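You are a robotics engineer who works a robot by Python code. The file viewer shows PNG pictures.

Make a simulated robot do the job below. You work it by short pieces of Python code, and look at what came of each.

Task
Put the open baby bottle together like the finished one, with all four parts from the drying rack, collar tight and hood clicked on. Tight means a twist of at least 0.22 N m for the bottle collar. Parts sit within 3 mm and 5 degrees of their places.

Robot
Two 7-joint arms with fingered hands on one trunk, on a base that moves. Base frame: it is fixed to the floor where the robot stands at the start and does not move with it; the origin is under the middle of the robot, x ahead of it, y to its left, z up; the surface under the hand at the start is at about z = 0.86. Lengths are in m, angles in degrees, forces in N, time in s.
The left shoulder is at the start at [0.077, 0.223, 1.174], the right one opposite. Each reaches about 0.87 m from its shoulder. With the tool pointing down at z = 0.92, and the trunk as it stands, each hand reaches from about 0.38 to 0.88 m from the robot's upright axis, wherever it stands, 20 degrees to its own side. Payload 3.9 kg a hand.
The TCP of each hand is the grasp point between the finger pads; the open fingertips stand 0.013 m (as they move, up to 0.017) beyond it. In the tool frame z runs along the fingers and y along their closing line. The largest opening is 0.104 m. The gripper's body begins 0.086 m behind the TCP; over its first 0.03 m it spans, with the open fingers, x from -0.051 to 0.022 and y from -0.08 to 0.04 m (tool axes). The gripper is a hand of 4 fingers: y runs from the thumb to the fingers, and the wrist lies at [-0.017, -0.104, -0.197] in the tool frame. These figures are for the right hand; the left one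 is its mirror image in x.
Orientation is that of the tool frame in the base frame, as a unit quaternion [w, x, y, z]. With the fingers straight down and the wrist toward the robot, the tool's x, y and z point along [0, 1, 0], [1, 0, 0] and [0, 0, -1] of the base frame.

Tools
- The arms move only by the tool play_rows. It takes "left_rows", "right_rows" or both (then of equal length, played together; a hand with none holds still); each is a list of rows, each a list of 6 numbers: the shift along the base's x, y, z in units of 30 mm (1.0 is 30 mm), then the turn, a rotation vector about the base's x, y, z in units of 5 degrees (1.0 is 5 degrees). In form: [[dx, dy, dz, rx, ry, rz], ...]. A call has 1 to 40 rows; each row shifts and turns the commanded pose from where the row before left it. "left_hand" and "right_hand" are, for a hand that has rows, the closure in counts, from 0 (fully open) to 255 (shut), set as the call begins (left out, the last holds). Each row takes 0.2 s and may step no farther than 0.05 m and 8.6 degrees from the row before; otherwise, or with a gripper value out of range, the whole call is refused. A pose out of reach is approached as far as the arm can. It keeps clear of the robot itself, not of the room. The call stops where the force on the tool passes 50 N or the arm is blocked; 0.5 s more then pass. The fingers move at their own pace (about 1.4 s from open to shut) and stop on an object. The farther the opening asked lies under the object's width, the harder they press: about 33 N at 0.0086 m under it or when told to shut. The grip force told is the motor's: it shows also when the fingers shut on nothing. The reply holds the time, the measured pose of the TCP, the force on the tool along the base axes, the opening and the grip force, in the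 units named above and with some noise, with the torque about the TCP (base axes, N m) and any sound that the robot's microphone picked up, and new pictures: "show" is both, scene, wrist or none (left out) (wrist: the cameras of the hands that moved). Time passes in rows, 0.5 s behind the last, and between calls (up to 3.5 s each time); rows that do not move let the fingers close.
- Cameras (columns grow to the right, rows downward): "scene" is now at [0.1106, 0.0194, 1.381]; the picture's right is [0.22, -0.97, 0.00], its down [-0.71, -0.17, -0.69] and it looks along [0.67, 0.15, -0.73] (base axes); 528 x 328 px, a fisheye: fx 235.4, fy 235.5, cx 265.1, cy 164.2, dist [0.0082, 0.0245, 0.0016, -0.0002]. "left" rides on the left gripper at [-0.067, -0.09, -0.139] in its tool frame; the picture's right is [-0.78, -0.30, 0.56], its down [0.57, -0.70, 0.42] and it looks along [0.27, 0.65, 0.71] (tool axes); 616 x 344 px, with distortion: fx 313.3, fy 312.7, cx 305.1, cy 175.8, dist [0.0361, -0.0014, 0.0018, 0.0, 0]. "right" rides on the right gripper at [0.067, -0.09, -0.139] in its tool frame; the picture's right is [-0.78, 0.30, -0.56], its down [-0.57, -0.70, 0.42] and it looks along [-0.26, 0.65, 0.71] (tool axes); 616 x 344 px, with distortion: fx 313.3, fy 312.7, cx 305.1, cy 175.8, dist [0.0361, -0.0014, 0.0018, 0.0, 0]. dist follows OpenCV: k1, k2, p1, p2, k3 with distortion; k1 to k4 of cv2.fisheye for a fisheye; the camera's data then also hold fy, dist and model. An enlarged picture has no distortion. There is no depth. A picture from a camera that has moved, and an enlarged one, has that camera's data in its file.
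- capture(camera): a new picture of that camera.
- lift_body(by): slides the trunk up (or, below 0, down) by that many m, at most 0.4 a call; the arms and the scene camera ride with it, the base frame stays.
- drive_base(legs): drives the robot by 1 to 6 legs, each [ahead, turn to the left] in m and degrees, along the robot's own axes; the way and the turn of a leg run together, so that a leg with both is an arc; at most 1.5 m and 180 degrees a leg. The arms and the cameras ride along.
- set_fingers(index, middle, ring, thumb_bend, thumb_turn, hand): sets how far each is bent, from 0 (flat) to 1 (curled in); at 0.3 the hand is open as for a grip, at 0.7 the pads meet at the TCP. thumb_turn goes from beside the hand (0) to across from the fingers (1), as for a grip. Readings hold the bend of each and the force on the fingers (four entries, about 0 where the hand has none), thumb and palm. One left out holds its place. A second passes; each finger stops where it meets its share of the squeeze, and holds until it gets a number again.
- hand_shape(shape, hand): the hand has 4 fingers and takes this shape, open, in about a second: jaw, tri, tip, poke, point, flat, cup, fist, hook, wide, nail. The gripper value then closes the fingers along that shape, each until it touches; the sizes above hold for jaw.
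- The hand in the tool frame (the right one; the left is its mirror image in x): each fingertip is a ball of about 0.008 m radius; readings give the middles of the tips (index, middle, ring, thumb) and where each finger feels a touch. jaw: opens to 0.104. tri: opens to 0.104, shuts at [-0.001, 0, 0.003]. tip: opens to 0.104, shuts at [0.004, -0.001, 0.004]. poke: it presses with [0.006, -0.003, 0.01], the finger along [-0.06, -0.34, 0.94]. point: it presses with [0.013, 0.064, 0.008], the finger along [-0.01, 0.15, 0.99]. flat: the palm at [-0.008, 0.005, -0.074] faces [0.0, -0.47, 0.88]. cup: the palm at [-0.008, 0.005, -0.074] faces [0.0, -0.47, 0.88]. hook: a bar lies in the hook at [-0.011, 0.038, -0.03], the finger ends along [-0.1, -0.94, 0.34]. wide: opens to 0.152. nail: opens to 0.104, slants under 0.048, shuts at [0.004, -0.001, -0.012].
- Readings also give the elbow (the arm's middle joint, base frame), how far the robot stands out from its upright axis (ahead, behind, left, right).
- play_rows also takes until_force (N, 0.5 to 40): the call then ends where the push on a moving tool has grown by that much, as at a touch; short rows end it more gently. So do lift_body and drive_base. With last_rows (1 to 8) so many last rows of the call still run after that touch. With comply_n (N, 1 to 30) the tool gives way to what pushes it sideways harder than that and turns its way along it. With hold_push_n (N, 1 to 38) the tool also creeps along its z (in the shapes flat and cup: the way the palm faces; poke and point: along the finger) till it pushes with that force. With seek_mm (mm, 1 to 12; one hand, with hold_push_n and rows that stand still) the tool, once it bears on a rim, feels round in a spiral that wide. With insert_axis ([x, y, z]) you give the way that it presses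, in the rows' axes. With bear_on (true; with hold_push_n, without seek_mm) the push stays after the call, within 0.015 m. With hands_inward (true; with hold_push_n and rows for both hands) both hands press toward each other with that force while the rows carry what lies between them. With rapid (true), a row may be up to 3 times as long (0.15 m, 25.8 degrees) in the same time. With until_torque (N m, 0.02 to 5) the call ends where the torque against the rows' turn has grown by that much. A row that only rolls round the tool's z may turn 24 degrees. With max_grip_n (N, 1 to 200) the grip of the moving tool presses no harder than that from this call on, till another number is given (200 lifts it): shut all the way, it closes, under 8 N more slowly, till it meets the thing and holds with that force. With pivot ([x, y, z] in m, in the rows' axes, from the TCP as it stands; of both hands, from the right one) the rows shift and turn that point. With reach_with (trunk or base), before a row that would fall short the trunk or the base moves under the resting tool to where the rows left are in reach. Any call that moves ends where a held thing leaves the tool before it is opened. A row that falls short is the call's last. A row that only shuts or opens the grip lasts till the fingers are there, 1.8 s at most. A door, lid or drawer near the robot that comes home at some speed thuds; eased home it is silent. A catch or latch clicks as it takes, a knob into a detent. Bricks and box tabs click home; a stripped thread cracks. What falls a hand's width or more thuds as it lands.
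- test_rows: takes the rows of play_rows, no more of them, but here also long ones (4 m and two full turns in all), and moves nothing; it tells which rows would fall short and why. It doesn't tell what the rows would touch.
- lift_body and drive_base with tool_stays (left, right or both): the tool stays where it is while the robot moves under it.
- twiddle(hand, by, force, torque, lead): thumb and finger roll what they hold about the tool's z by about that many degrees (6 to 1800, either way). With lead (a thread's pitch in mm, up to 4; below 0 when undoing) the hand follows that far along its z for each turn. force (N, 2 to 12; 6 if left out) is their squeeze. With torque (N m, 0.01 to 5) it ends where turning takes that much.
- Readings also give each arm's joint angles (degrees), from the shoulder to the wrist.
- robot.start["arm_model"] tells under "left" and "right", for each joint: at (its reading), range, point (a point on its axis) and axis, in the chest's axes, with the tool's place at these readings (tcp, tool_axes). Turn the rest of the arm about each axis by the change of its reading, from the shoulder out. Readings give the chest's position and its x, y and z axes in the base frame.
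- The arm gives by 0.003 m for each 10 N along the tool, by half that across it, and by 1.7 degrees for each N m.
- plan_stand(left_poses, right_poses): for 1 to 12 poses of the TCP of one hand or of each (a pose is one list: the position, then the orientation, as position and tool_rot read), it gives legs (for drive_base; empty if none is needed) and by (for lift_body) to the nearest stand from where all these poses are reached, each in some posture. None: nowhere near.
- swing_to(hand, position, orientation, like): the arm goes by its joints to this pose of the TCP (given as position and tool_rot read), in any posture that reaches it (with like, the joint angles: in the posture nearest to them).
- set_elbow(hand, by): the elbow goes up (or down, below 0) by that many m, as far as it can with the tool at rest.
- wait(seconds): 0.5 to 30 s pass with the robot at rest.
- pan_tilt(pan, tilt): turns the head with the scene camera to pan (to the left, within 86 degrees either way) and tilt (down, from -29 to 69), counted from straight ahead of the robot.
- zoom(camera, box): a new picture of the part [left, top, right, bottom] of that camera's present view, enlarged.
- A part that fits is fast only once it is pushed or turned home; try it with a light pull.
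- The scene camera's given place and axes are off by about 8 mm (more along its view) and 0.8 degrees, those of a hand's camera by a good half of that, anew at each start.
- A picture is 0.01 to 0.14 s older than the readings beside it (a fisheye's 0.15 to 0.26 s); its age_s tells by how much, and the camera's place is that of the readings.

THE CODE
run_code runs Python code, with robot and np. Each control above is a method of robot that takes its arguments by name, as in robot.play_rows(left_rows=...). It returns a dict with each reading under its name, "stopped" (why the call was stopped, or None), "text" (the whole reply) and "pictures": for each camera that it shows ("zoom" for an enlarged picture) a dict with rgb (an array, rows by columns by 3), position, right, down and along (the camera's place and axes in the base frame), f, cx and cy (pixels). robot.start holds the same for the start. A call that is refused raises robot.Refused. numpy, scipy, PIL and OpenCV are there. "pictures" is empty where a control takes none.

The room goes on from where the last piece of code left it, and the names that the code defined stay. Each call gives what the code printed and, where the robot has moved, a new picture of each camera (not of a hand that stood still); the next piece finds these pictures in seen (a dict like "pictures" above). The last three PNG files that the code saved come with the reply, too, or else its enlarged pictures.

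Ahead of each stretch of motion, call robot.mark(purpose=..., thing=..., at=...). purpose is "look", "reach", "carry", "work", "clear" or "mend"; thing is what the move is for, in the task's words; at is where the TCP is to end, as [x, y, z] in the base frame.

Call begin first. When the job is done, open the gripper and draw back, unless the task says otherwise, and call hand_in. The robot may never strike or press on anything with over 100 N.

Request:
begin()

```text
The code runs in /workdir/runs/start0.
t: 0.0
left_position: [0.4884, 0.357, 1.1339]
left_tool_rot: [-0.001, 0.706, 0.709, 0.003]
left_contact_force: [0.4, -0.3, 0.7]
left_wrist_torque: [0.03, -0.01, -0.01]
left_opening: 0.1035
left_grasp_force: 0.0
left_shape: jaw
left_bend: [0.3, 0.3, 0.3, 0.3, 0.98]
left_finger forces: [0.0, 0.0, 0.0, 0.0, 0.0, 0.0]
left_fingertips: [[-0.0123, 0.0588, 0.0032], [0.0106, 0.0603, 0.0045], [0.0353, 0.0605, 0.0002], [0.0004, -0.0602, 0.0016]]
left_joint angles: [22.9, 61.2, 13.0, 125.8, 62.3, -105.2, 31.2]
left_elbow: [0.1836, 0.4688, 1.0656]
right_position: [0.6185, -0.0189, 1.1841]
right_tool_rot: [0.002, 0.708, 0.706, 0.0]
right_contact_force: [0.0, 0.4, -0.2]
right_wrist_torque: [0.0, 0.01, 0.0]
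right_opening: 0.1036
right_grasp_force: 0.0
right_shape: jaw
right_bend: [0.3, 0.3, 0.3, 0.3, 0.98]
right_finger forces: [0.1, 0.0, 0.1, 0.0, 0.0, 0.0]
right_fingertips: [[0.0119, 0.0591, 0.0034], [-0.0109, 0.0604, 0.0035], [-0.035, 0.059, -0.0002], [0.0003, -0.0597, 0.001]]
right_joint angles: [97.1, 44.7, -60.2, 73.1, -108.9, 86.8, -132.4]
right_elbow: [0.3548, -0.3081, 1.2743]
trunk travel left (down, up): [-0.625, 0.315]
robot x, y, heading: [0.0006, 0.0016, -0.1]
stands out: [0.696, 0.239, 0.551, 0.382]
chest position: [-0.0205, 0.0001, 1.1753]
chest axes: [[0.9999, 0.0, 0.017], [0.0, 1.0, -0.0001], [-0.017, 0.0001, 0.9999]]
head pan, tilt: [12.9, 47.6]
at 0 s; pictures: scene, right, left
```

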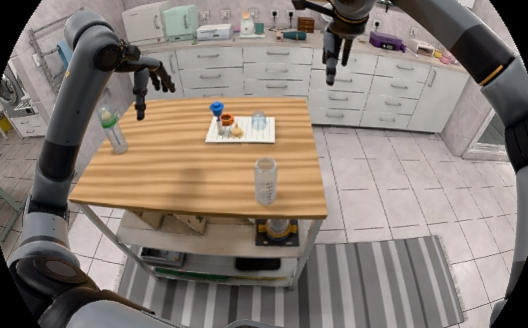

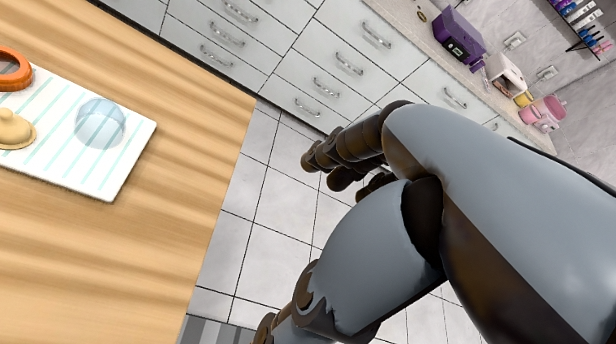

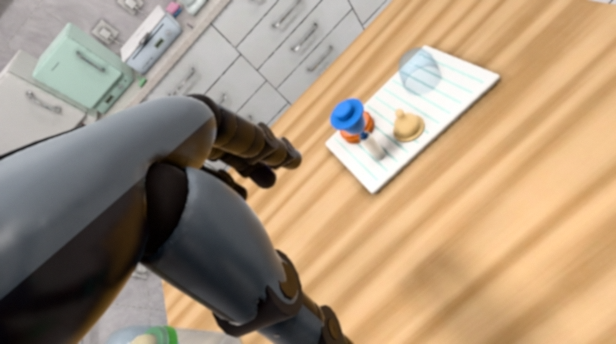

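```python
import pickle, cv2
from PIL import Image
print(robot.start.keys())
for k,v in robot.start['pictures'].items():
    print(k,{a:b for a,b in v.items() if a!='rgb'})
def save(p,name):
    Image.fromarray(p['rgb']).save(name)
Z={}
def zoom(cam,box,name):
    r=robot.zoom(camera=cam,box=box)
    p=r['pictures']['zoom']; Z[name]=p; save(p,name+'.png')
    print(name,p['rgb'].shape,{a:b for a,b in p.items() if a!='rgb'})
    return p
zoom('scene',[195,90,285,150],'s_rack')
zoom('scene',[75,95,160,165],'s_fin')
zoom('scene',[225,145,305,215],'s_bot')
print(robot.start['arm_model'])
```

```text
dict_keys(['stopped', 'text', 't', 'left_position', 'left_tool_rot', 'left_contact_force', 'left_wrist_torque', 'left_opening', 'left_grasp_force', 'left_shape', 'left_bend', 'left_finger forces', 'left_fingertips', 'left_joint angles', 'left_elbow', 'right_position', 'right_tool_rot', 'right_contact_force', 'right_wrist_torque', 'right_opening', 'right_grasp_force', 'right_shape', 'right_bend', 'right_finger forces', 'right_fingertips', 'right_joint angles', 'right_elbow', 'trunk travel left (down, up)', 'robot x, y, heading', 'stands out', 'chest position', 'chest axes', 'head pan, tilt', 'pictures', 'arm_model'])
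scene {'position': array([0.1106, 0.0194, 1.381 ]), 'right': array([ 0.2235, -0.9747,  0.0039]), 'down': array([-0.7086, -0.1652, -0.686 ]), 'along': array([ 0.6693,  0.1506, -0.7276]), 'f': 235.4, 'cx': 265.1, 'cy': 164.2, 'fy': 235.5, 'dist': array([ 0.0082,  0.0245,  0.0016, -0.0002]), 'model': 'fisheye', 'age_s': 0.235}
right {'position': array([0.5296, 0.0508, 1.3242]), 'right': array([ 0.2939, -0.7742,  0.5606]), 'down': array([-0.7007, -0.5734, -0.4245]), 'along': array([ 0.6502, -0.2681, -0.711 ]), 'f': 313.3, 'cx': 305.1, 'cy': 175.8, 'fy': 312.7, 'dist': array([ 0.0361, -0.0014,  0.0018,  0.    ,  0.    ]), 'model': 'radial', 'age_s': 0.049}
left {'position': array([0.3994, 0.2895, 1.2734]), 'right': array([-0.2923, -0.7747, -0.5608]), 'down': array([-0.7037,  0.5713, -0.4224]), 'along': array([ 0.6475,  0.2712, -0.7121]), 'f': 313.3, 'cx': 305.1, 'cy': 175.8, 'fy': 312.7, 'dist': array([ 0.0361, -0.0014,  0.0018,  0.    ,  0.    ]), 'model': 'radial', 'age_s': 0.046}
s_rack (528, 528, 3) {'position': array([0.1106, 0.0194, 1.381 ]), 'right': array([ 0.2235, -0.9747,  0.0039]), 'down': array([-0.7086, -0.1652, -0.686 ]), 'along': array([ 0.6693,  0.1506, -0.7276]), 'f': 1305.4, 'cx': 413.5, 'cy': 522.3, 'age_s': 0.235}
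s_fin (528, 528, 3) {'position': array([0.1106, 0.0194, 1.381 ]), 'right': array([ 0.2235, -0.9747,  0.0039]), 'down': array([-0.7086, -0.1652, -0.686 ]), 'along': array([ 0.6693,  0.1506, -0.7276]), 'f': 912.6, 'cx': 963.3, 'cy': 437.3, 'age_s': 0.235}
s_bot (528, 528, 3) {'position': array([0.1106, 0.0194, 1.381 ]), 'right': array([ 0.2235, -0.9747,  0.0039]), 'down': array([-0.7086, -0.1652, -0.686 ]), 'along': array([ 0.6693,  0.1506, -0.7276]), 'f': 1516.3, 'cx': 264.6, 'cy': 158.4, 'age_s': 0.235}
{'left': {'at': [22.94, 61.17, 12.96, 125.84, 62.32, -105.16, 31.25], 'range': [[-66.0, 170.0], [-23.0, 147.0], [-147.0, 147.0], [2.0, 144.0], [-164.0, 164.0], [-115.0, 115.0], [-172.0, 172.0]], 'point': [[0.0898, 0.1534, -0.0043], [0.0979, 0.2224, -0.0028], [0.1216, 0.297, -0.0404], [0.2021, 0.4709, -0.112], [0.2808, 0.4367, -0.0384], [0.4286, 0.3726, 0.1392], [0.4603, 0.373, 0.0942]], 'axis': [[-0.005, -0.9553, -0.2956], [0.9271, -0.1152, 0.3566], [-0.2731, -0.8593, 0.4325], [0.458, -0.5115, -0.727], [-0.5259, 0.5034, -0.6856], [-0.4219, -0.8543, -0.3036], [-0.5753, -0.0066, 0.8179]], 'slides': [False, False, False, False, False, False, False], 'tcp': [0.5266, 0.3573, -0.0608], 'tool_axes': [[-0.0028, 1.0, 0.0061], [0.9995, 0.003, -0.0328], [-0.0328, 0.006, -0.9994]]}, 'right': {'at': [97.12, 44.69, -60.15, 73.07, -108.93, 86.75, -132.39], 'range': [[-66.0, 170.0], [-23.0, 147.0], [-147.0, 147.0], [2.0, 144.0], [-164.0, 164.0], [-115.0, 115.0], [-172.0, 172.0]], 'point': [[0.0898, -0.1537, -0.0043], [0.1106, -0.2164, 0.0174], [0.1873, -0.2518, 0.037], [0.3764, -0.3079, 0.0914], [0.4623, -0.2468, 0.1325], [0.5604, -0.0344, 0.1848], [0.5921, -0.0345, 0.1399]], 'axis': [[0.005, -0.9554, 0.2954], [0.1079, -0.2931, -0.95], [0.8841, -0.4087, 0.2265], [-0.3198, -0.1759, 0.931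], [0.5833, 0.7378, 0.3398], [-0.6025, 0.6735, -0.4282], [0.577, -0.0032, -0.8168]], 'slides': [False, False, False, False, False, False, False], 'tcp': [0.6587, -0.0183, -0.0149], 'tool_axes': [[0.0011, 1.0, -0.0031], [0.9995, -0.0012, -0.0308], [-0.0308, -0.0031, -0.9995]]}}
at 0 s; pictures: s_rack.png, s_fin.png, s_bot.png
```

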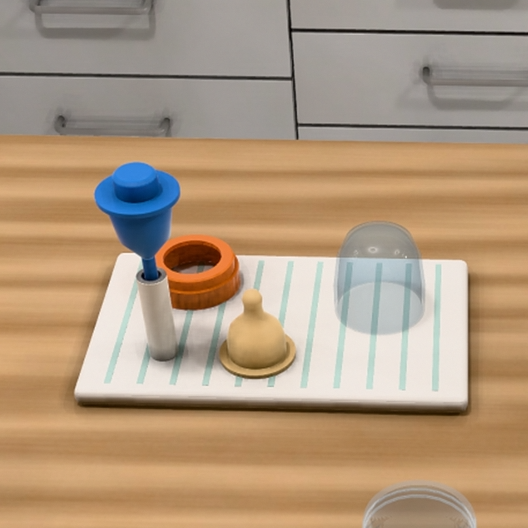

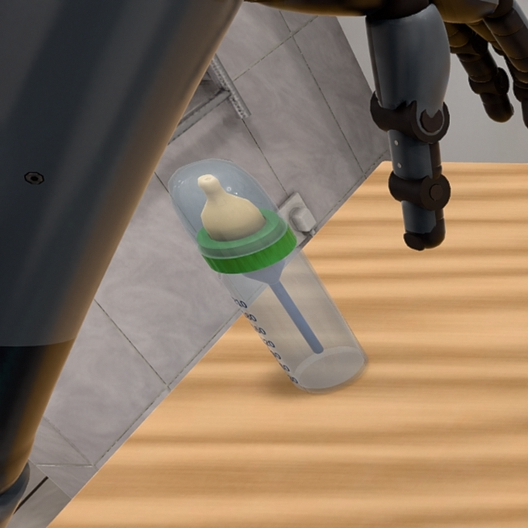

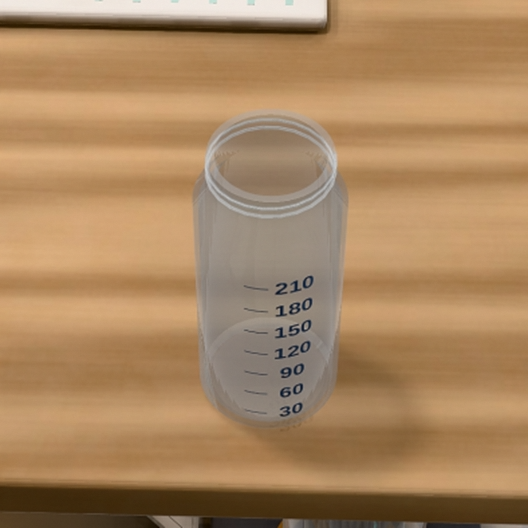

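```python
zoom('left',[315,35,505,200],'l_rack')
zoom('right',[0,30,170,210],'r_rack')
zoom('scene',[200,95,250,145],'s_rack2')
```

```text
l_rack (346, 616, 3) {'position': array([0.3994, 0.2895, 1.2734]), 'right': array([-0.2923, -0.7747, -0.5608]), 'down': array([-0.7037,  0.5713, -0.4224]), 'along': array([ 0.6475,  0.2712, -0.7121]), 'f': 659.2, 'cx': 90.3, 'cy': 295.4, 'age_s': 0.046}
r_rack (346, 616, 3) {'position': array([0.5296, 0.0508, 1.3242]), 'right': array([ 0.2939, -0.7742,  0.5606]), 'down': array([-0.7007, -0.5734, -0.4245]), 'along': array([ 0.6502, -0.2681, -0.711 ]), 'f': 608.5, 'cx': 605.0, 'cy': 280.6, 'age_s': 0.049}
s_rack2 (528, 528, 3) {'position': array([0.1106, 0.0194, 1.381 ]), 'right': array([ 0.2235, -0.9747,  0.0039]), 'down': array([-0.7086, -0.1652, -0.686 ]), 'along': array([ 0.6693,  0.1506, -0.7276]), 'f': 1969.7, 'cx': 614.6, 'cy': 649.6, 'age_s': 0.235}
at 0 s; pictures: l_rack.png, r_rack.png, s_rack2.png
```

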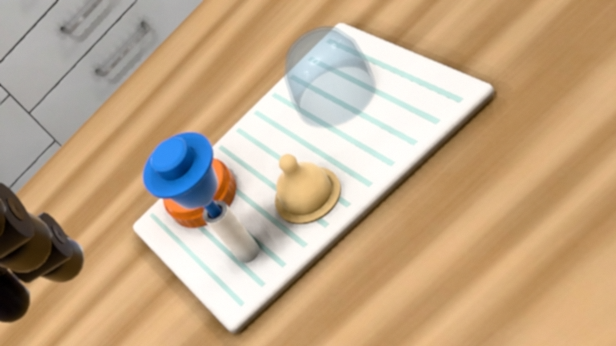

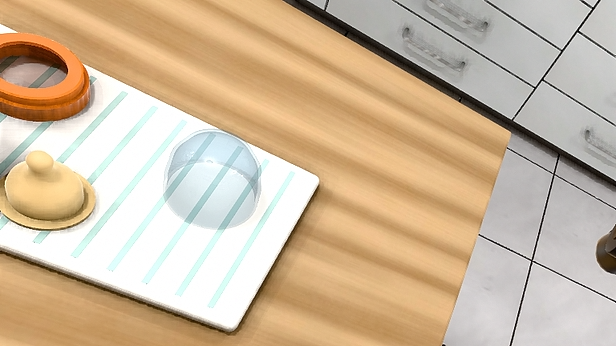

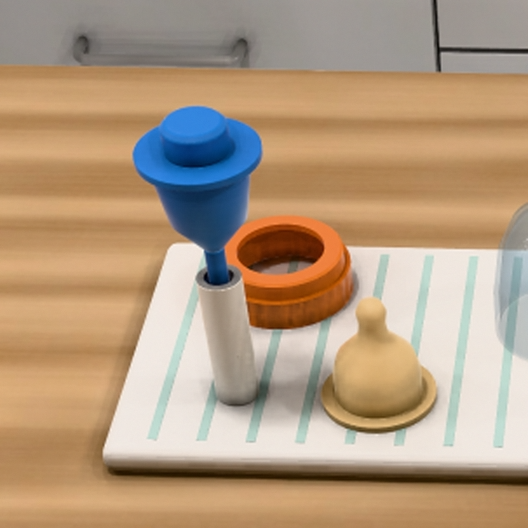

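```python
from scipy.spatial.transform import Rotation as Rot
from scipy.optimize import least_squares
np.set_printoptions(precision=4,suppress=True)
def ray(p,u,v):
    x=(u-p['cx'])/p['f']; y=(v-p['cy'])/p.get('fy',p['f'])
    if 'dist' in p:
        K=np.eye(3)
        if p['model']=='fisheye':
            q=cv2.fisheye.undistortPoints(np.array([[[x,y]]],float),K,np.array(p['dist'],float))
        else:
            q=cv2.undistortPoints(np.array([[[x,y]]],float),K,np.array(p['dist'],float))
        x,y=q[0,0]
    d=p['right']*x+p['down']*y+p['along']
    return np.array(p['position']),d/np.linalg.norm(d)
def proj(p,P):
    P=np.atleast_2d(P)-p['position']
    c=np.stack([P@p['right'],P@p['down'],P@p['along']],1)
    x=c[:,0]/c[:,2]; y=c[:,1]/c[:,2]
    if 'dist' in p:
        d=p['dist']; r2=x*x+y*y
        if p['model']=='fisheye':
            r=np.sqrt(r2); th=np.arctan(r); td=th*(1+d[0]*th**2+d[1]*th**4+d[2]*th**6+d[3]*th**8)
            x=x*td/r; y=y*td/r
        else:
            k=1+d[0]*r2+d[1]*r2**2+d[4]*r2**3
            x,y=x*k+2*d[2]*x*y+d[3]*(r2+2*x*x), y*k+d[2]*(r2+2*y*y)+2*d[3]*x*y
    return np.stack([x*p['f']+p['cx'],y*p.get('fy',p['f'])+p['cy']],1)
def tri(obs):
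    A=np.zeros((3,3));b=np.zeros(3);R=[]
    for p,u,v in obs:
        o,d=ray(p,u,v);M=np.eye(3)-np.outer(d,d);A+=M;b+=M@o;R.append((o,d))
    X=np.linalg.solve(A,b)
    return X,[round(float(np.linalg.norm(np.cross(X-o,d)))*1000,1) for o,d in R]
def onz(p,u,v,z):
    o,d=ray(p,u,v);return o+d*(z-o[2])/d[2]
S,L,Rr=Z['s_rack'],Z['l_rack'],Z['r_rack']
pts={'nip':[(S,252,298),(L,288,163),(Rr,39,161)],
'FR':[(S,468,404),(L,494,89),(Rr,232,330)],
'BR':[(S,467,261),(L,341,23),(Rr,319,179)],
'FL':[(S,76,397),(L,233,331)],'BL':[(S,120,254),(L,134,227)],
'vent':[(S,135,175),(L,168,153)],
'colhole':[(S,193,256),(Rr,22,66)],
'hoodbase':[(S,380,306),(L,337,92),(Rr,211,196)],
'holderbase':[(S,162,352),(L,246,251)],
}
for k,o in pts.items():
    print(k,*tri(o))
    if len(o)==3: print('   hands only',*tri(o[1:]))
```

```text
nip [0.7189 0.2564 0.9022] [5.8, 6.1, 1.8]
   hands only [0.7154 0.2543 0.9127] [1.7, 1.7]
FR [0.7084 0.1186 0.852 ] [4.8, 4.9, 1.5]
   hands only [0.7055 0.119  0.8621] [0.7, 0.7]
BR [0.8555 0.1484 0.8531] [6.5, 5.5, 2.7]
   hands only [0.8496 0.1482 0.8647] [0.1, 0.1]
FL [0.6723 0.3603 0.8383] [4.8, 4.8]
BL [0.8212 0.3897 0.8416] [5.9, 5.9]
vent [0.7161 0.3156 0.9805] [6.8, 6.8]
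colhole [0.7802 0.3232 0.8752] [3.3, 3.3]
hoodbase [0.7834 0.1919 0.8611] [7.3, 7.2, 1.6]
   hands only [0.7782 0.1906 0.8743] [1.6, 1.6]
holderbase [0.7188 0.3185 0.8477] [6.5, 6.5]
at 0 s; pictures: none, as the robot has not moved
```

```python
def zoom(cam,box,name,sv=True):
    r=robot.zoom(camera=cam,box=[int(b) for b in box])
    p=r['pictures']['zoom']; Z[name]=p
    if sv: save(p,name+'.png')
    return p
def up(p,name,s=2,box=None,grid=50,pts=None,lines=None):
    im=p['rgb']
    if box is None: box=[0,0,im.shape[1],im.shape[0]]
    x0,y0,x1,y1=[int(b) for b in box]
    x0=max(x0,0);y0=max(y0,0)
    im=cv2.resize(np.ascontiguousarray(im[y0:y1,x0:x1]),None,fx=s,fy=s,interpolation=cv2.INTER_CUBIC)
    T=lambda q:((np.asarray(q,float)-[x0,y0]+0.5)*s-0.5)
    if grid:
        for x in range((x0//grid+1)*grid,x1,grid):
            X=int(round(T([x,0])[0]));cv2.line(im,(X,0),(X,8),(255,0,0),1);cv2.putText(im,str(x),(X-12,20),0,0.4,(255,0,0),1)
        for y in range((y0//grid+1)*grid,y1,grid):
            Y=int(round(T([0,y])[1]));cv2.line(im,(0,Y),(8,Y),(255,0,0),1);cv2.putText(im,str(y),(10,Y+4),0,0.4,(255,0,0),1)
    if pts is not None:
        for q in pts:
            c=tuple(int(round(a*16)) for a in T(q));cv2.circle(im,c,40,(255,0,255),1,cv2.LINE_AA,4)
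    if lines is not None:
        for l in lines:
            col=(0,255,0)
            if isinstance(l,tuple): l,col=l
            cv2.polylines(im,[np.round(T(l)*16).astype(np.int32)],False,col,1,cv2.LINE_AA,4)
    if name: Image.fromarray(im).save(name+'.png')
    return im
P0=robot.start['pictures']
up(P0['scene'],'a',3,grid=25);up(P0['left'],'b',2);up(P0['right'],'c',2)
```

```text
at 0 s; pictures: a.png, b.png, c.png
```

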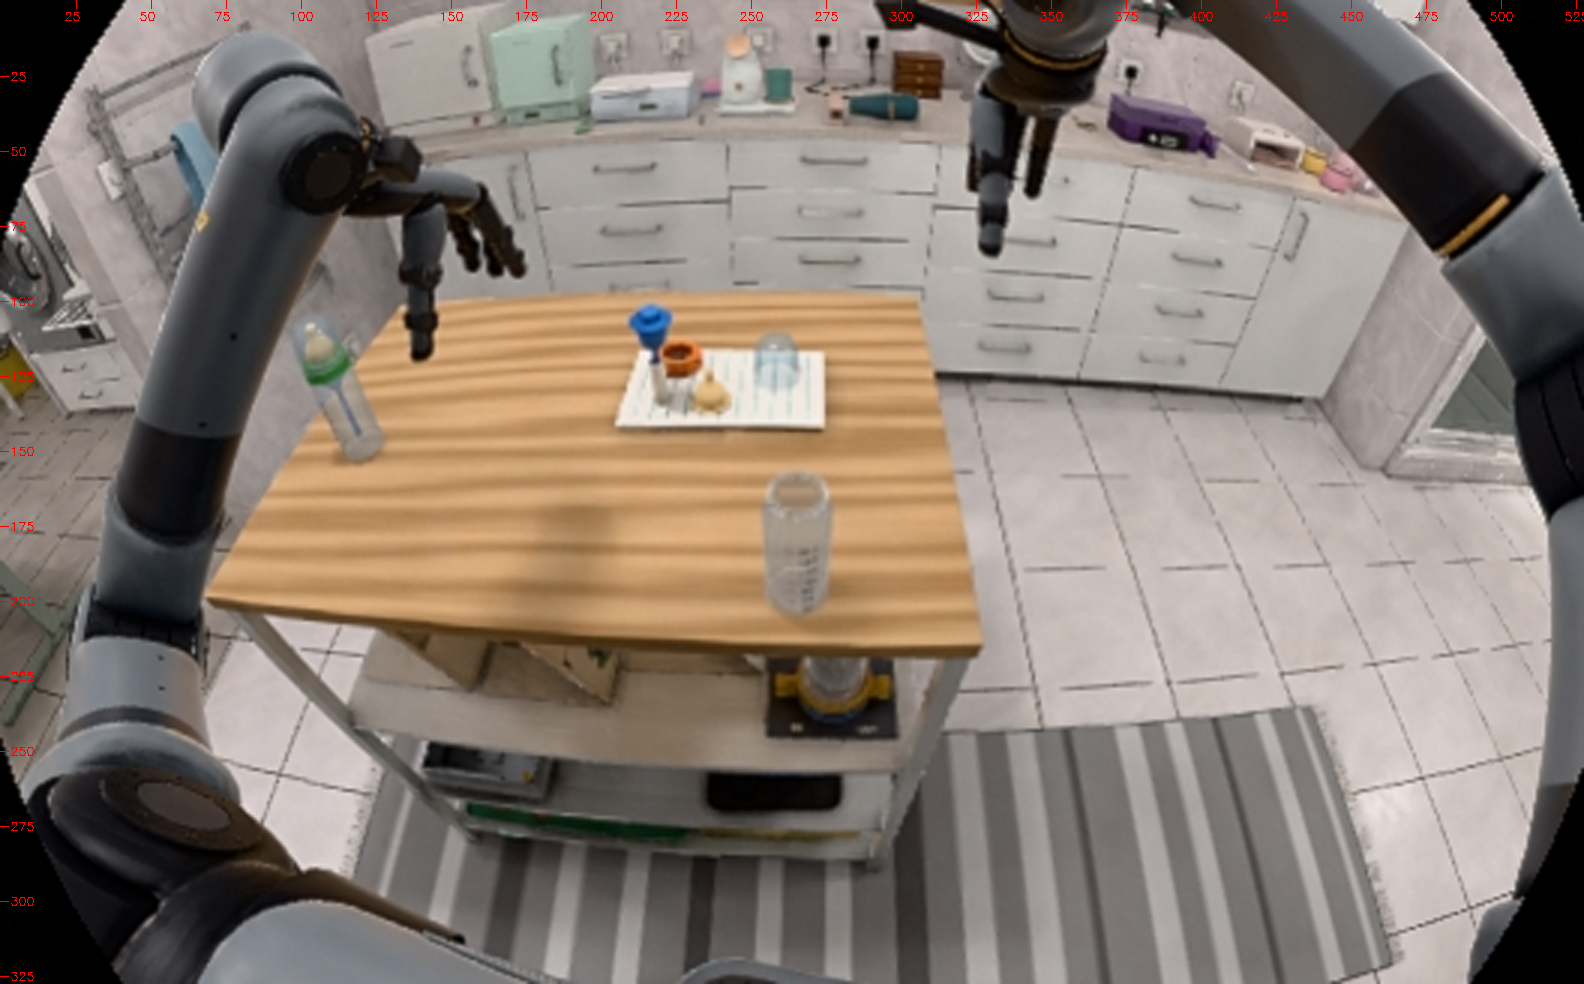

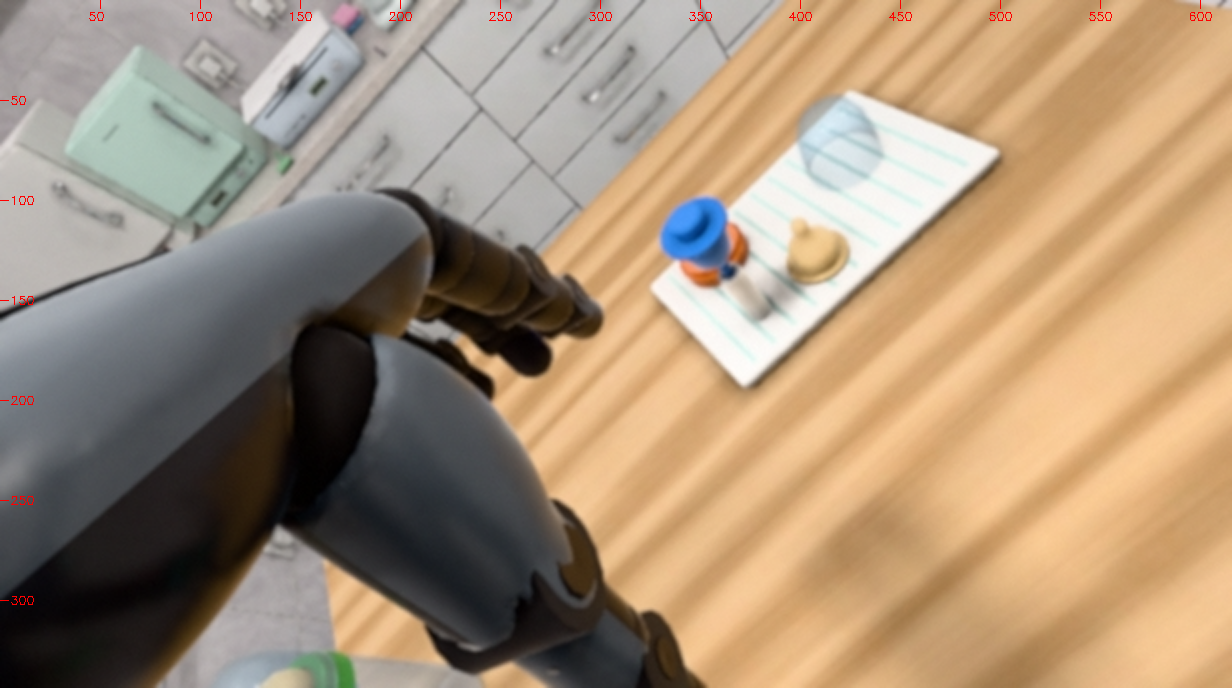

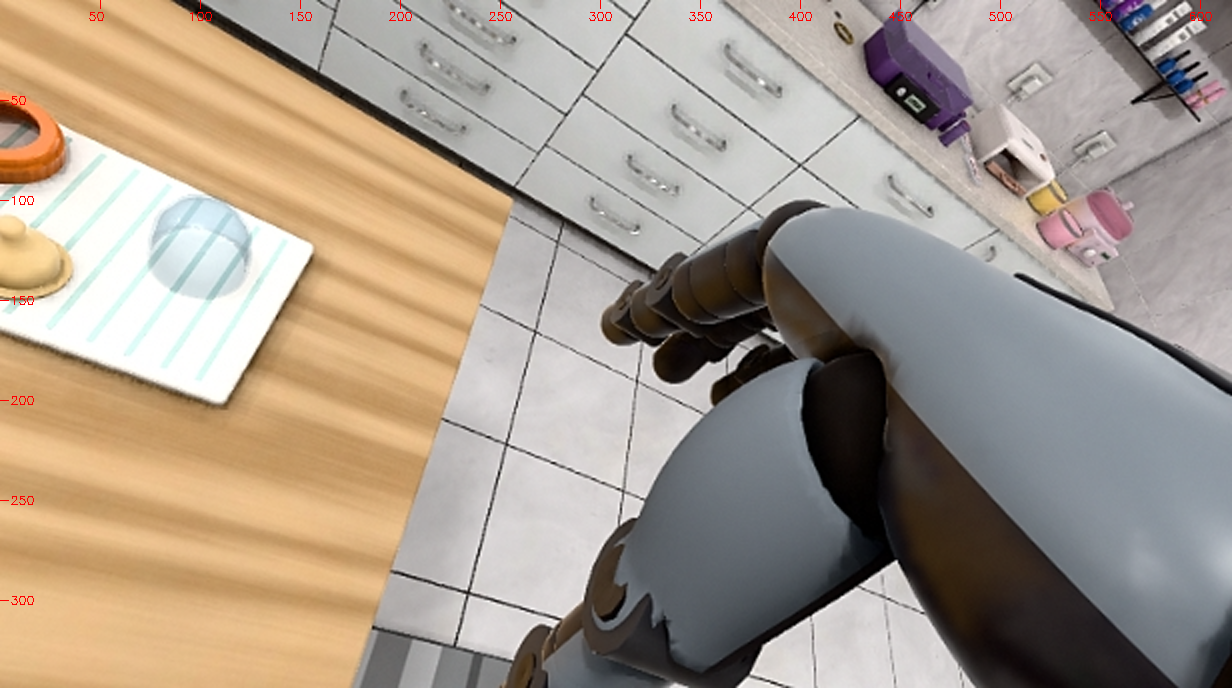

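```python
def Rq(q): return Rot.from_quat([q[1],q[2],q[3],q[0]])
def tips(st,h):
    return np.array(st[h+'_position'])+Rq(st[h+'_tool_rot']).apply(np.array(st[h+'_fingertips']))
st=robot.start
a=zoom('scene',[125,65,185,125],'s_lf',False); b=zoom('scene',[300,30,360,90],'s_rf',False)
print(proj(a,tips(st,'left')),proj(b,tips(st,'right')))
A=up(a,None,1,pts=proj(a,tips(st,'left')));B=up(b,None,1,pts=proj(b,tips(st,'right')))
Image.fromarray(np.hstack([A,B])).save('a.png')
a=zoom('left',[220,110,320,210],'l_f',False); b=zoom('right',[290,110,390,210],'r_f',False)
print(proj(a,tips(st,'left')),proj(b,tips(st,'right')))
A=up(a,None,1,pts=proj(a,tips(st,'left')));B=up(b,None,1,pts=proj(b,tips(st,'right')))
Image.fromarray(np.vstack([A,B])).save('b.png')
```

```text
[[432.6747 227.6538]
 [377.8422 221.9436]
 [312.1351 202.6442]
 [196.6454 400.6961]] [[226.2956 268.0929]
 [294.398  272.8482]
 [370.543  269.2731]
 [255.861  418.1759]]
[[397.1433 165.9779]
 [312.1123 230.2017]
 [209.2151 289.0783]
 [573.8383 842.9896]] [[228.108  179.0415]
 [315.2721 240.6386]
 [412.255  304.7558]
 [ 53.7281 850.2611]]
at 0 s; pictures: a.png, b.png
```

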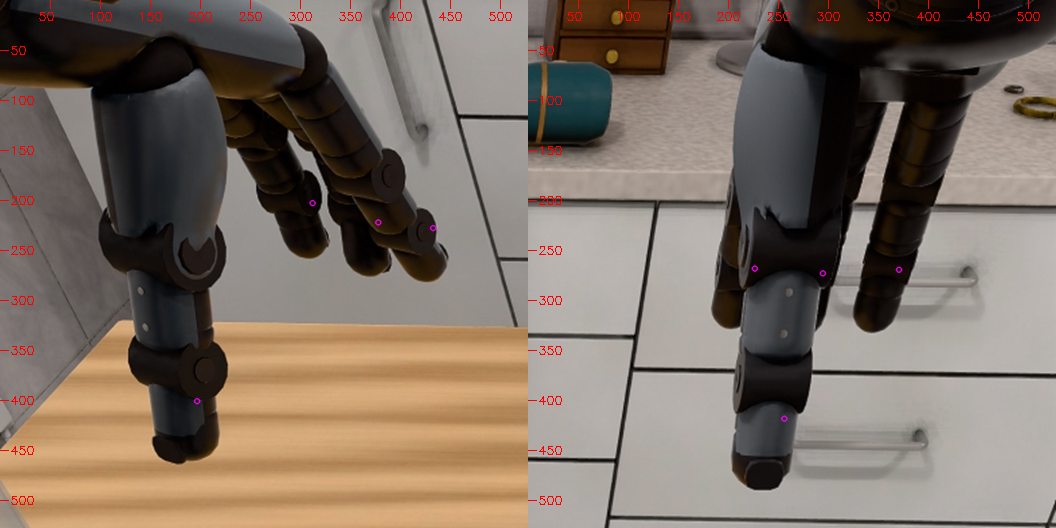

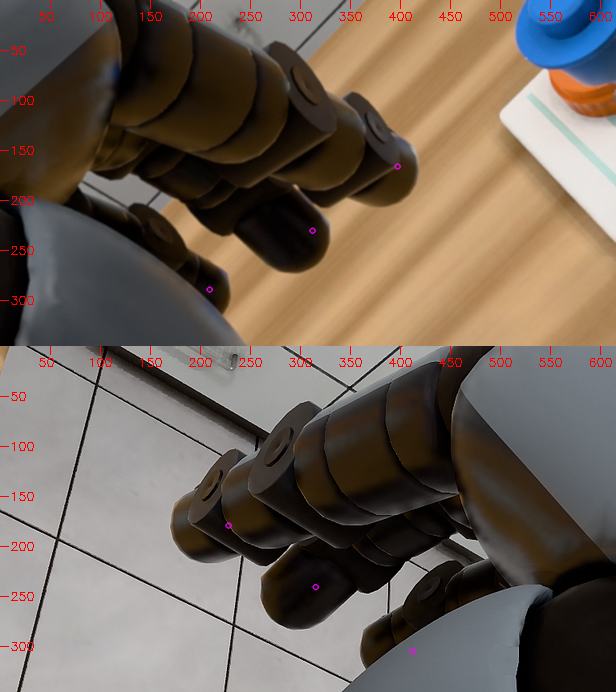

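```python
up(Z['s_rack'],'a',3,box=[60,150,490,430],grid=20)
a=zoom('left',[320,90,430,200],'l_r1',False); up(a,'b',2,grid=20)
a=zoom('left',[395,40,505,150],'l_r2',False); up(a,'c',2,grid=20)
```

```text
at 0 s; pictures: a.png, b.png, c.png
```

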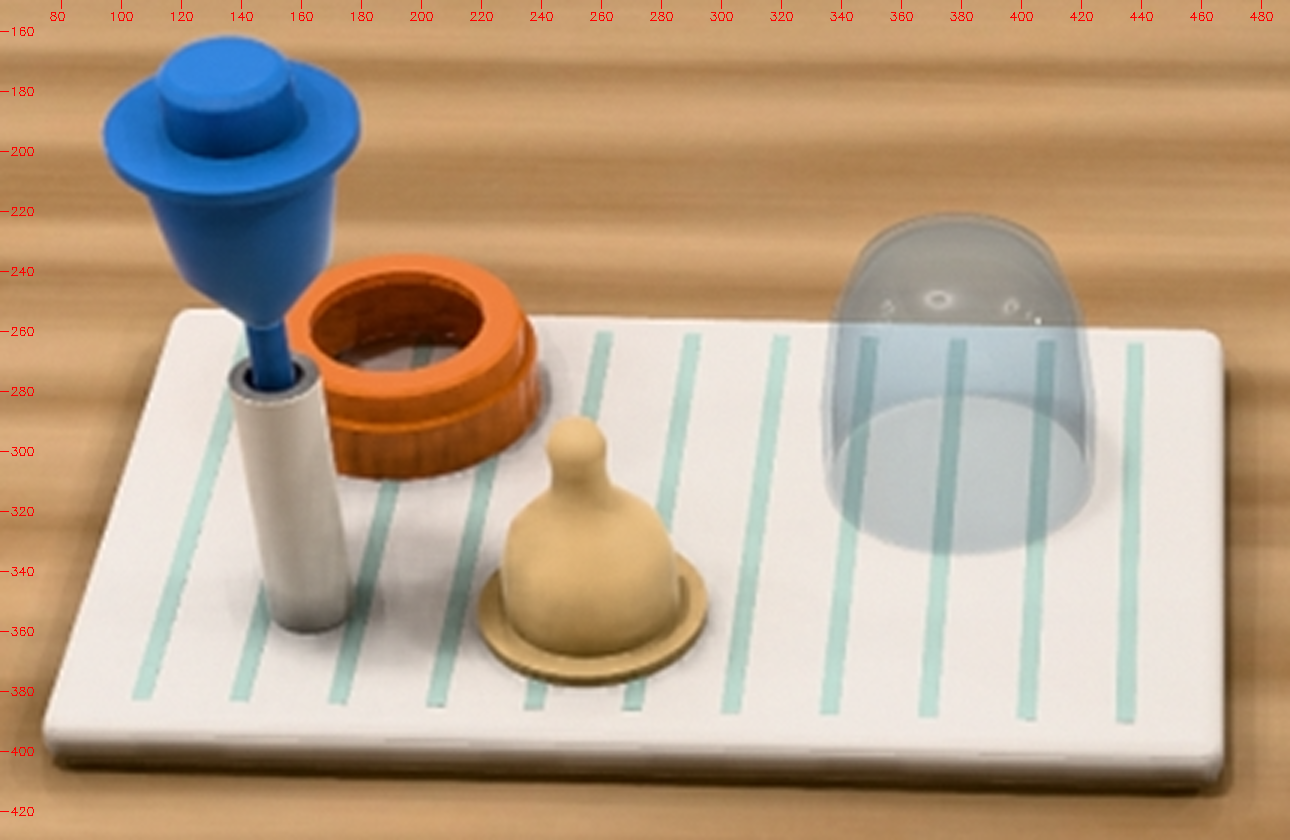

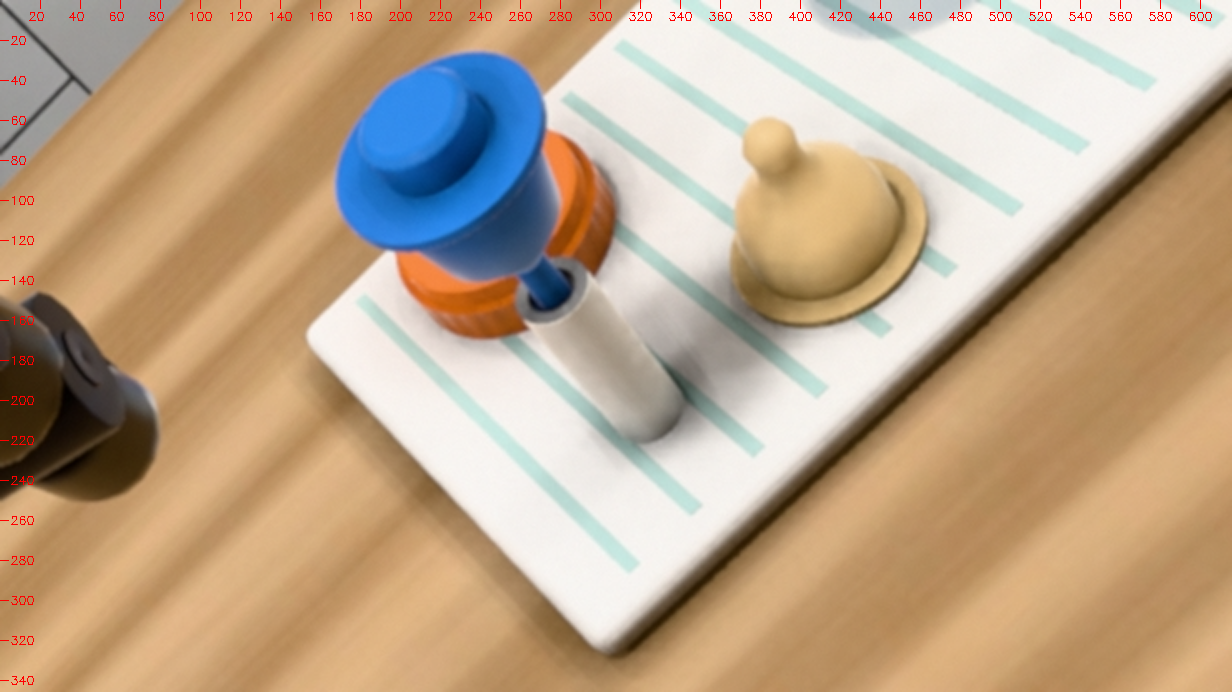

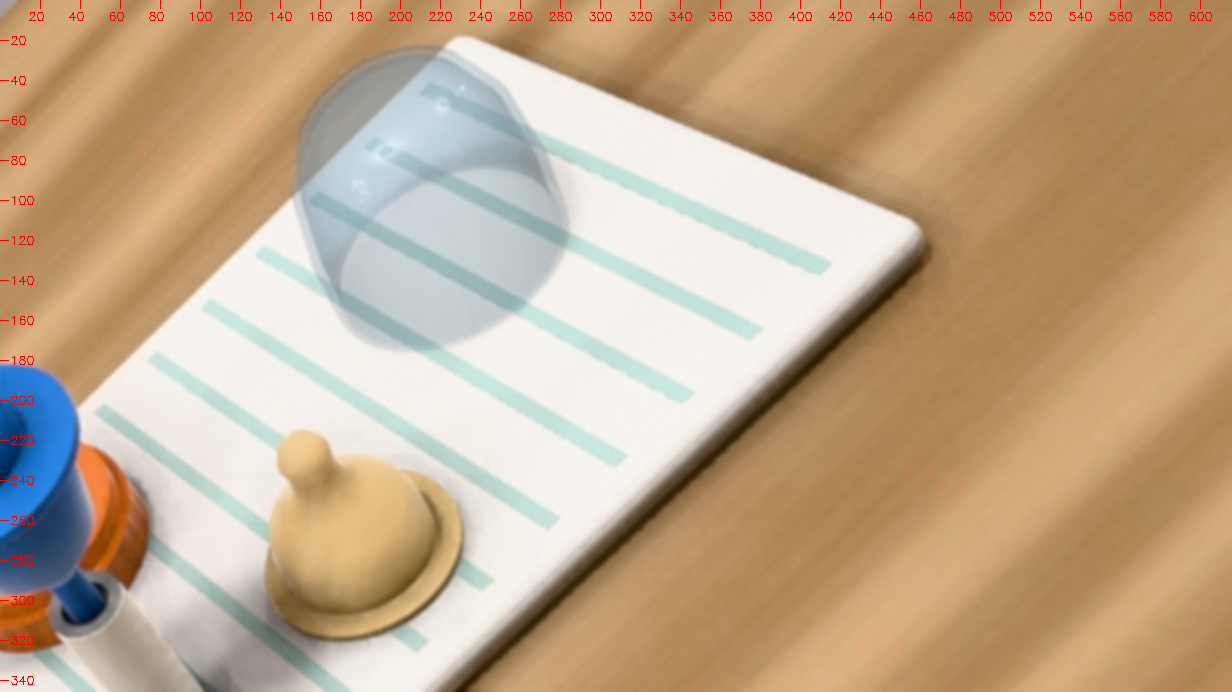

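```python
up(Z['r_rack'],'a',3,box=[0,20,340,346],grid=20)
a=zoom('scene',[170,35,350,135],'s_far',False); b=zoom('scene',[290,45,450,215],'s_far2',False)
up(a,'b',2,grid=20);up(b,'c',2,grid=20)
```

```text
at 0 s; pictures: a.png, b.png, c.png
```

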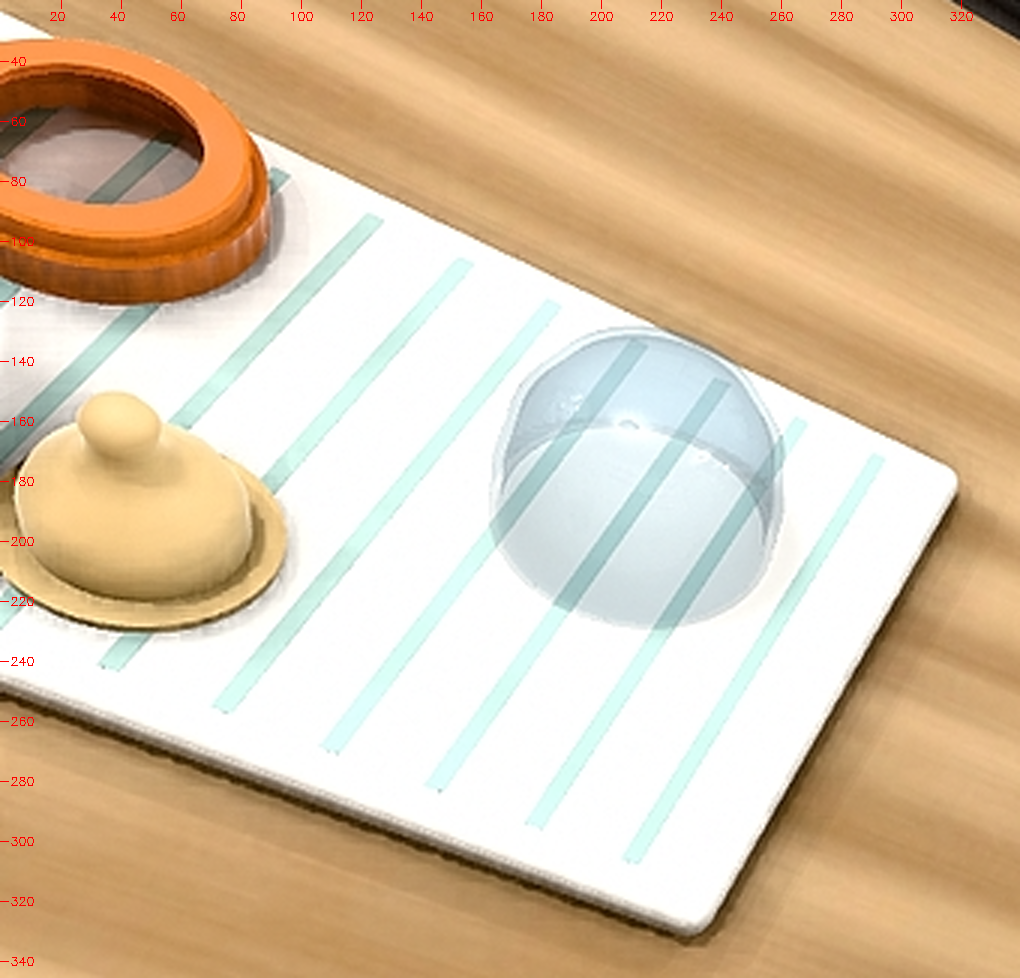

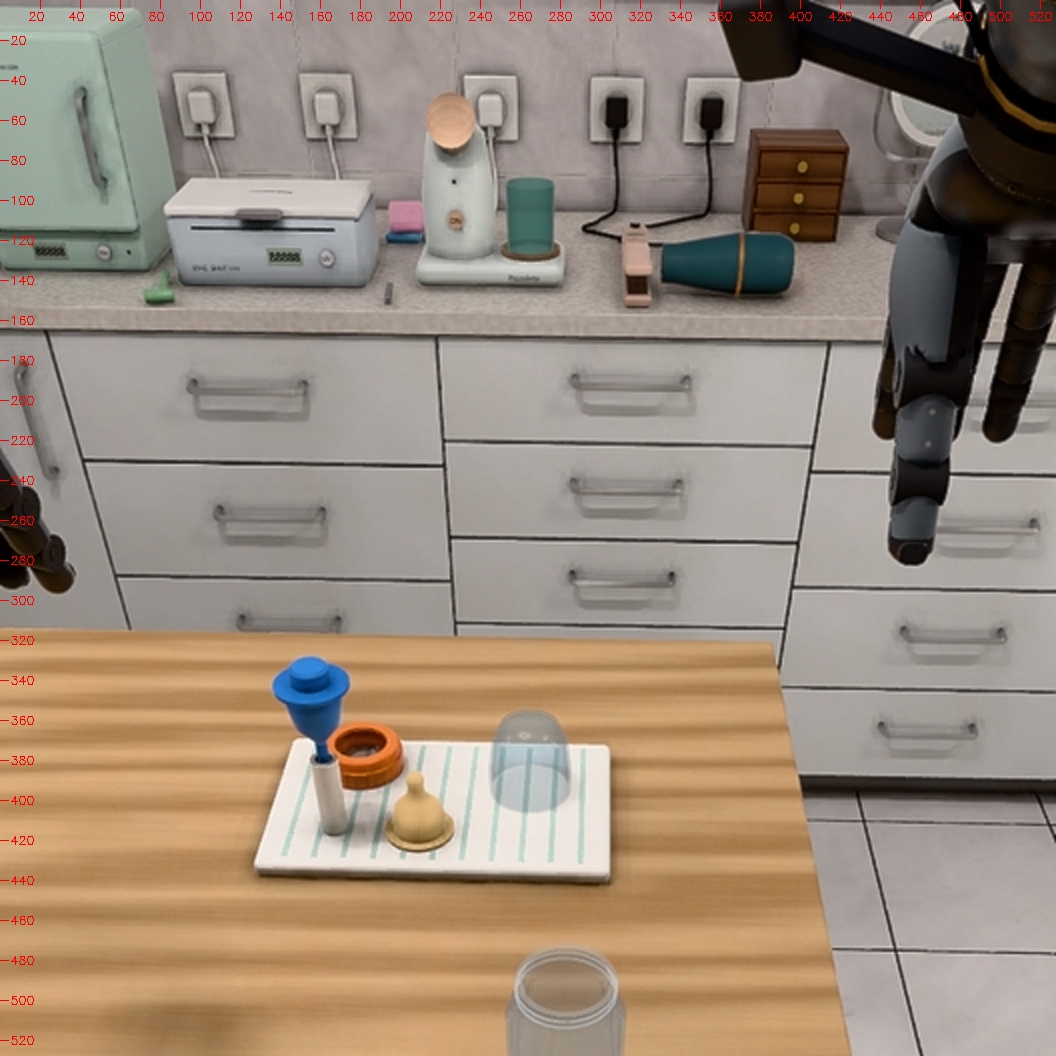

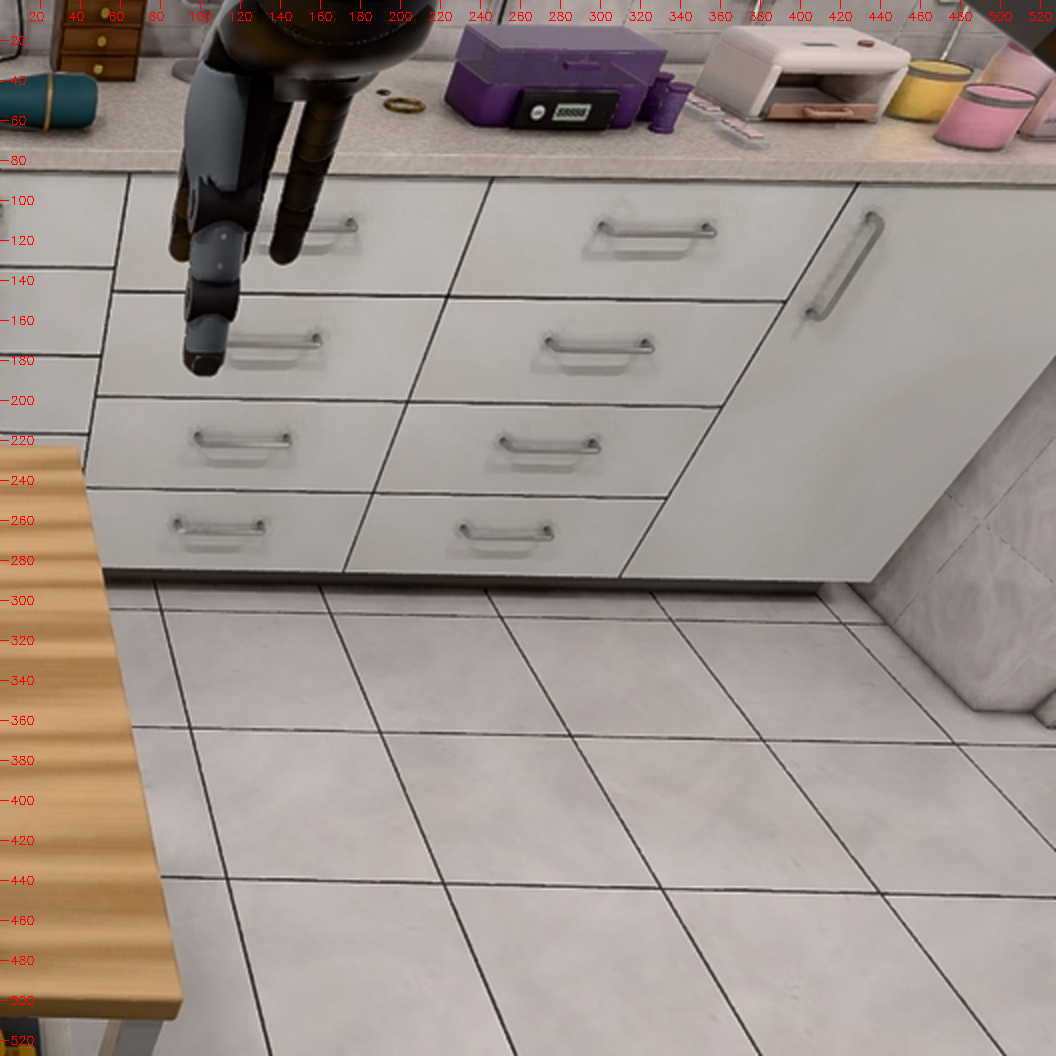

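```python
def D(X,Y,s,x0=0,y0=0): return (x0+(X+0.5)/s-0.5,y0+(Y+0.5)/s-0.5)
OBS=[]  # (picture, cam, poseid, pointname, u, v, sigma_px)
def add(p,cam,pid,name,uv,sg=0.7): OBS.append((p,cam,pid,name,uv[0],uv[1],sg))
for i,q in enumerate([(141,699),(239,701),(337,704),(436,707),(533,709),(631,711),(730,713),(829,714),(928,717),(1026,720),(1125,723)]): add(Z['s_rack'],'scene','s0',('F',i),D(*q,3,60,150))
for i,q in enumerate([(604,332),(693,334),(781,336),(870,337),(958,339),(1047,341),(1135,343)]): add(Z['s_rack'],'scene','s0',('B',i+4),D(*q,3,60,150))
add(Z['s_rack'],'scene','s0','nip',D(576,446,3,60,150))
for i,q in enumerate([(634,570),(697,511),(759,453),(823,393),(887,333),(952,271),(1018,211),(1084,149),(1152,85)]): add(Z['l_r1'],'left','l0',('F',i),D(*q,2))
for i,q in [(0,(362,299)),(4,(566,96)),(5,(618,44))]: add(Z['l_r1'],'left','l0',('B',i),D(*q,2))
add(Z['l_r1'],'left','l0','nip',D(769,145,2))
for i,q in enumerate([(423,647),(489,585),(554,524),(621,462),(689,398),(757,335),(826,270)]): add(Z['l_r2'],'left','l0',('F',i+4),D(*q,2))
for i,q in enumerate([(99,408),(152,356),(206,303),(260,251),(314,197),(369,144),(424,89)]): add(Z['l_r2'],'left','l0',('B',i+4),D(*q,2))
for i,q in enumerate([(108,667),(221,710),(329,751),(434,790),(534,826),(631,861)]): add(Z['r_rack'],'right','r0',('F',i+5),D(*q,3,0,20))
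for i,q in enumerate([(282,172),(375,216),(464,260),(552,302),(638,341),(720,380),(799,419),(878,456)]): add(Z['r_rack'],'right','r0',('B',i+3),D(*q,3,0,20))
add(Z['r_rack'],'right','r0','nip',D(119,424,3,0,20))
for n,a,b in [('A',(444,465),(482,108)),('Bq',(442,441),(473,94)),('C',(449,537),(516,139)),('Dq',(452,581),(533,161)),('E',(455,623),(554,178))]:
    add(Z['s_far'],'scene','s0',n,D(*a,2),1.5); add(P0['left'],'left','l0',n,D(*b,2),1.2)
add(Z['s_far'],'scene','s0','tc',D(771,643,2),1.5); add(P0['right'],'right','r0','tc',D(512,200,2),1)
for n,a,b in [('R1',(112,291),(629,34)),('L2',(101,356),(598,69)),('R2',(97,396),(582,95)),('L3',(90,434),(567,115)),('R3',(84,487),(547,146)),('T1',(493,178),(860,117)),('T2',(447,297),(801,163))]:
    add(Z['s_far2'],'scene','s0',n,D(*a,2),1.2); add(P0['right'],'right','r0',n,D(*b,2),1)
for q in [(160,609),(191,728),(227,879),(330,614),(381,732),(445,884)]: print(q,onz(Z['s_far2'],*D(*q,2),0), 2*proj(P0['right'],onz(Z['s_far2'],*D(*q,2),0)))
KNOWN={}
tl,tr=tips(st,'left'),tips(st,'right')
for i,q in enumerate([(426,260),(367,253),(305,236),(194,436)]): KNOWN['tl%d'%i]=tl[i]; add(Z['s_lf'],'scene','s0','tl%d'%i,q,3 if i<3 else 6)
for i,q in [(0,(203,309)),(2,(346,312)),(3,(233,460))]: KNOWN['tr%d'%i]=tr[i]; add(Z['s_rf'],'scene','s0','tr%d'%i,q,3 if i<3 else 6)
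for i,q in enumerate([(382,171),(293,236)]): add(Z['l_f'],'left','l0','tl%d'%i,q,4)
for i,q in enumerate([(207,180),(298,246),(396,306)]): KNOWN['tr%d'%i]=tr[i]; add(Z['r_f'],'right','r0','tr%d'%i,q,4 if i<2 else 6)
```

```text
(160, 609) [ 1.9112 -0.1448  0.    ] [[548.9338 254.467 ]]
(191, 728) [ 1.5787 -0.2175  0.    ] [[526.5224 344.5559]]
(227, 879) [ 1.2457 -0.2849  0.    ] [[496.0438 457.5968]]
(330, 614) [ 1.9734 -0.4802  0.    ] [[639.0468 306.7484]]
(381, 732) [ 1.6464 -0.5524  0.    ] [[628.3269 394.5158]]
(445, 884) [ 1.3141 -0.623   0.    ] [[614.0086 504.9226]]
at 0 s; pictures: none, as the robot has not moved
```

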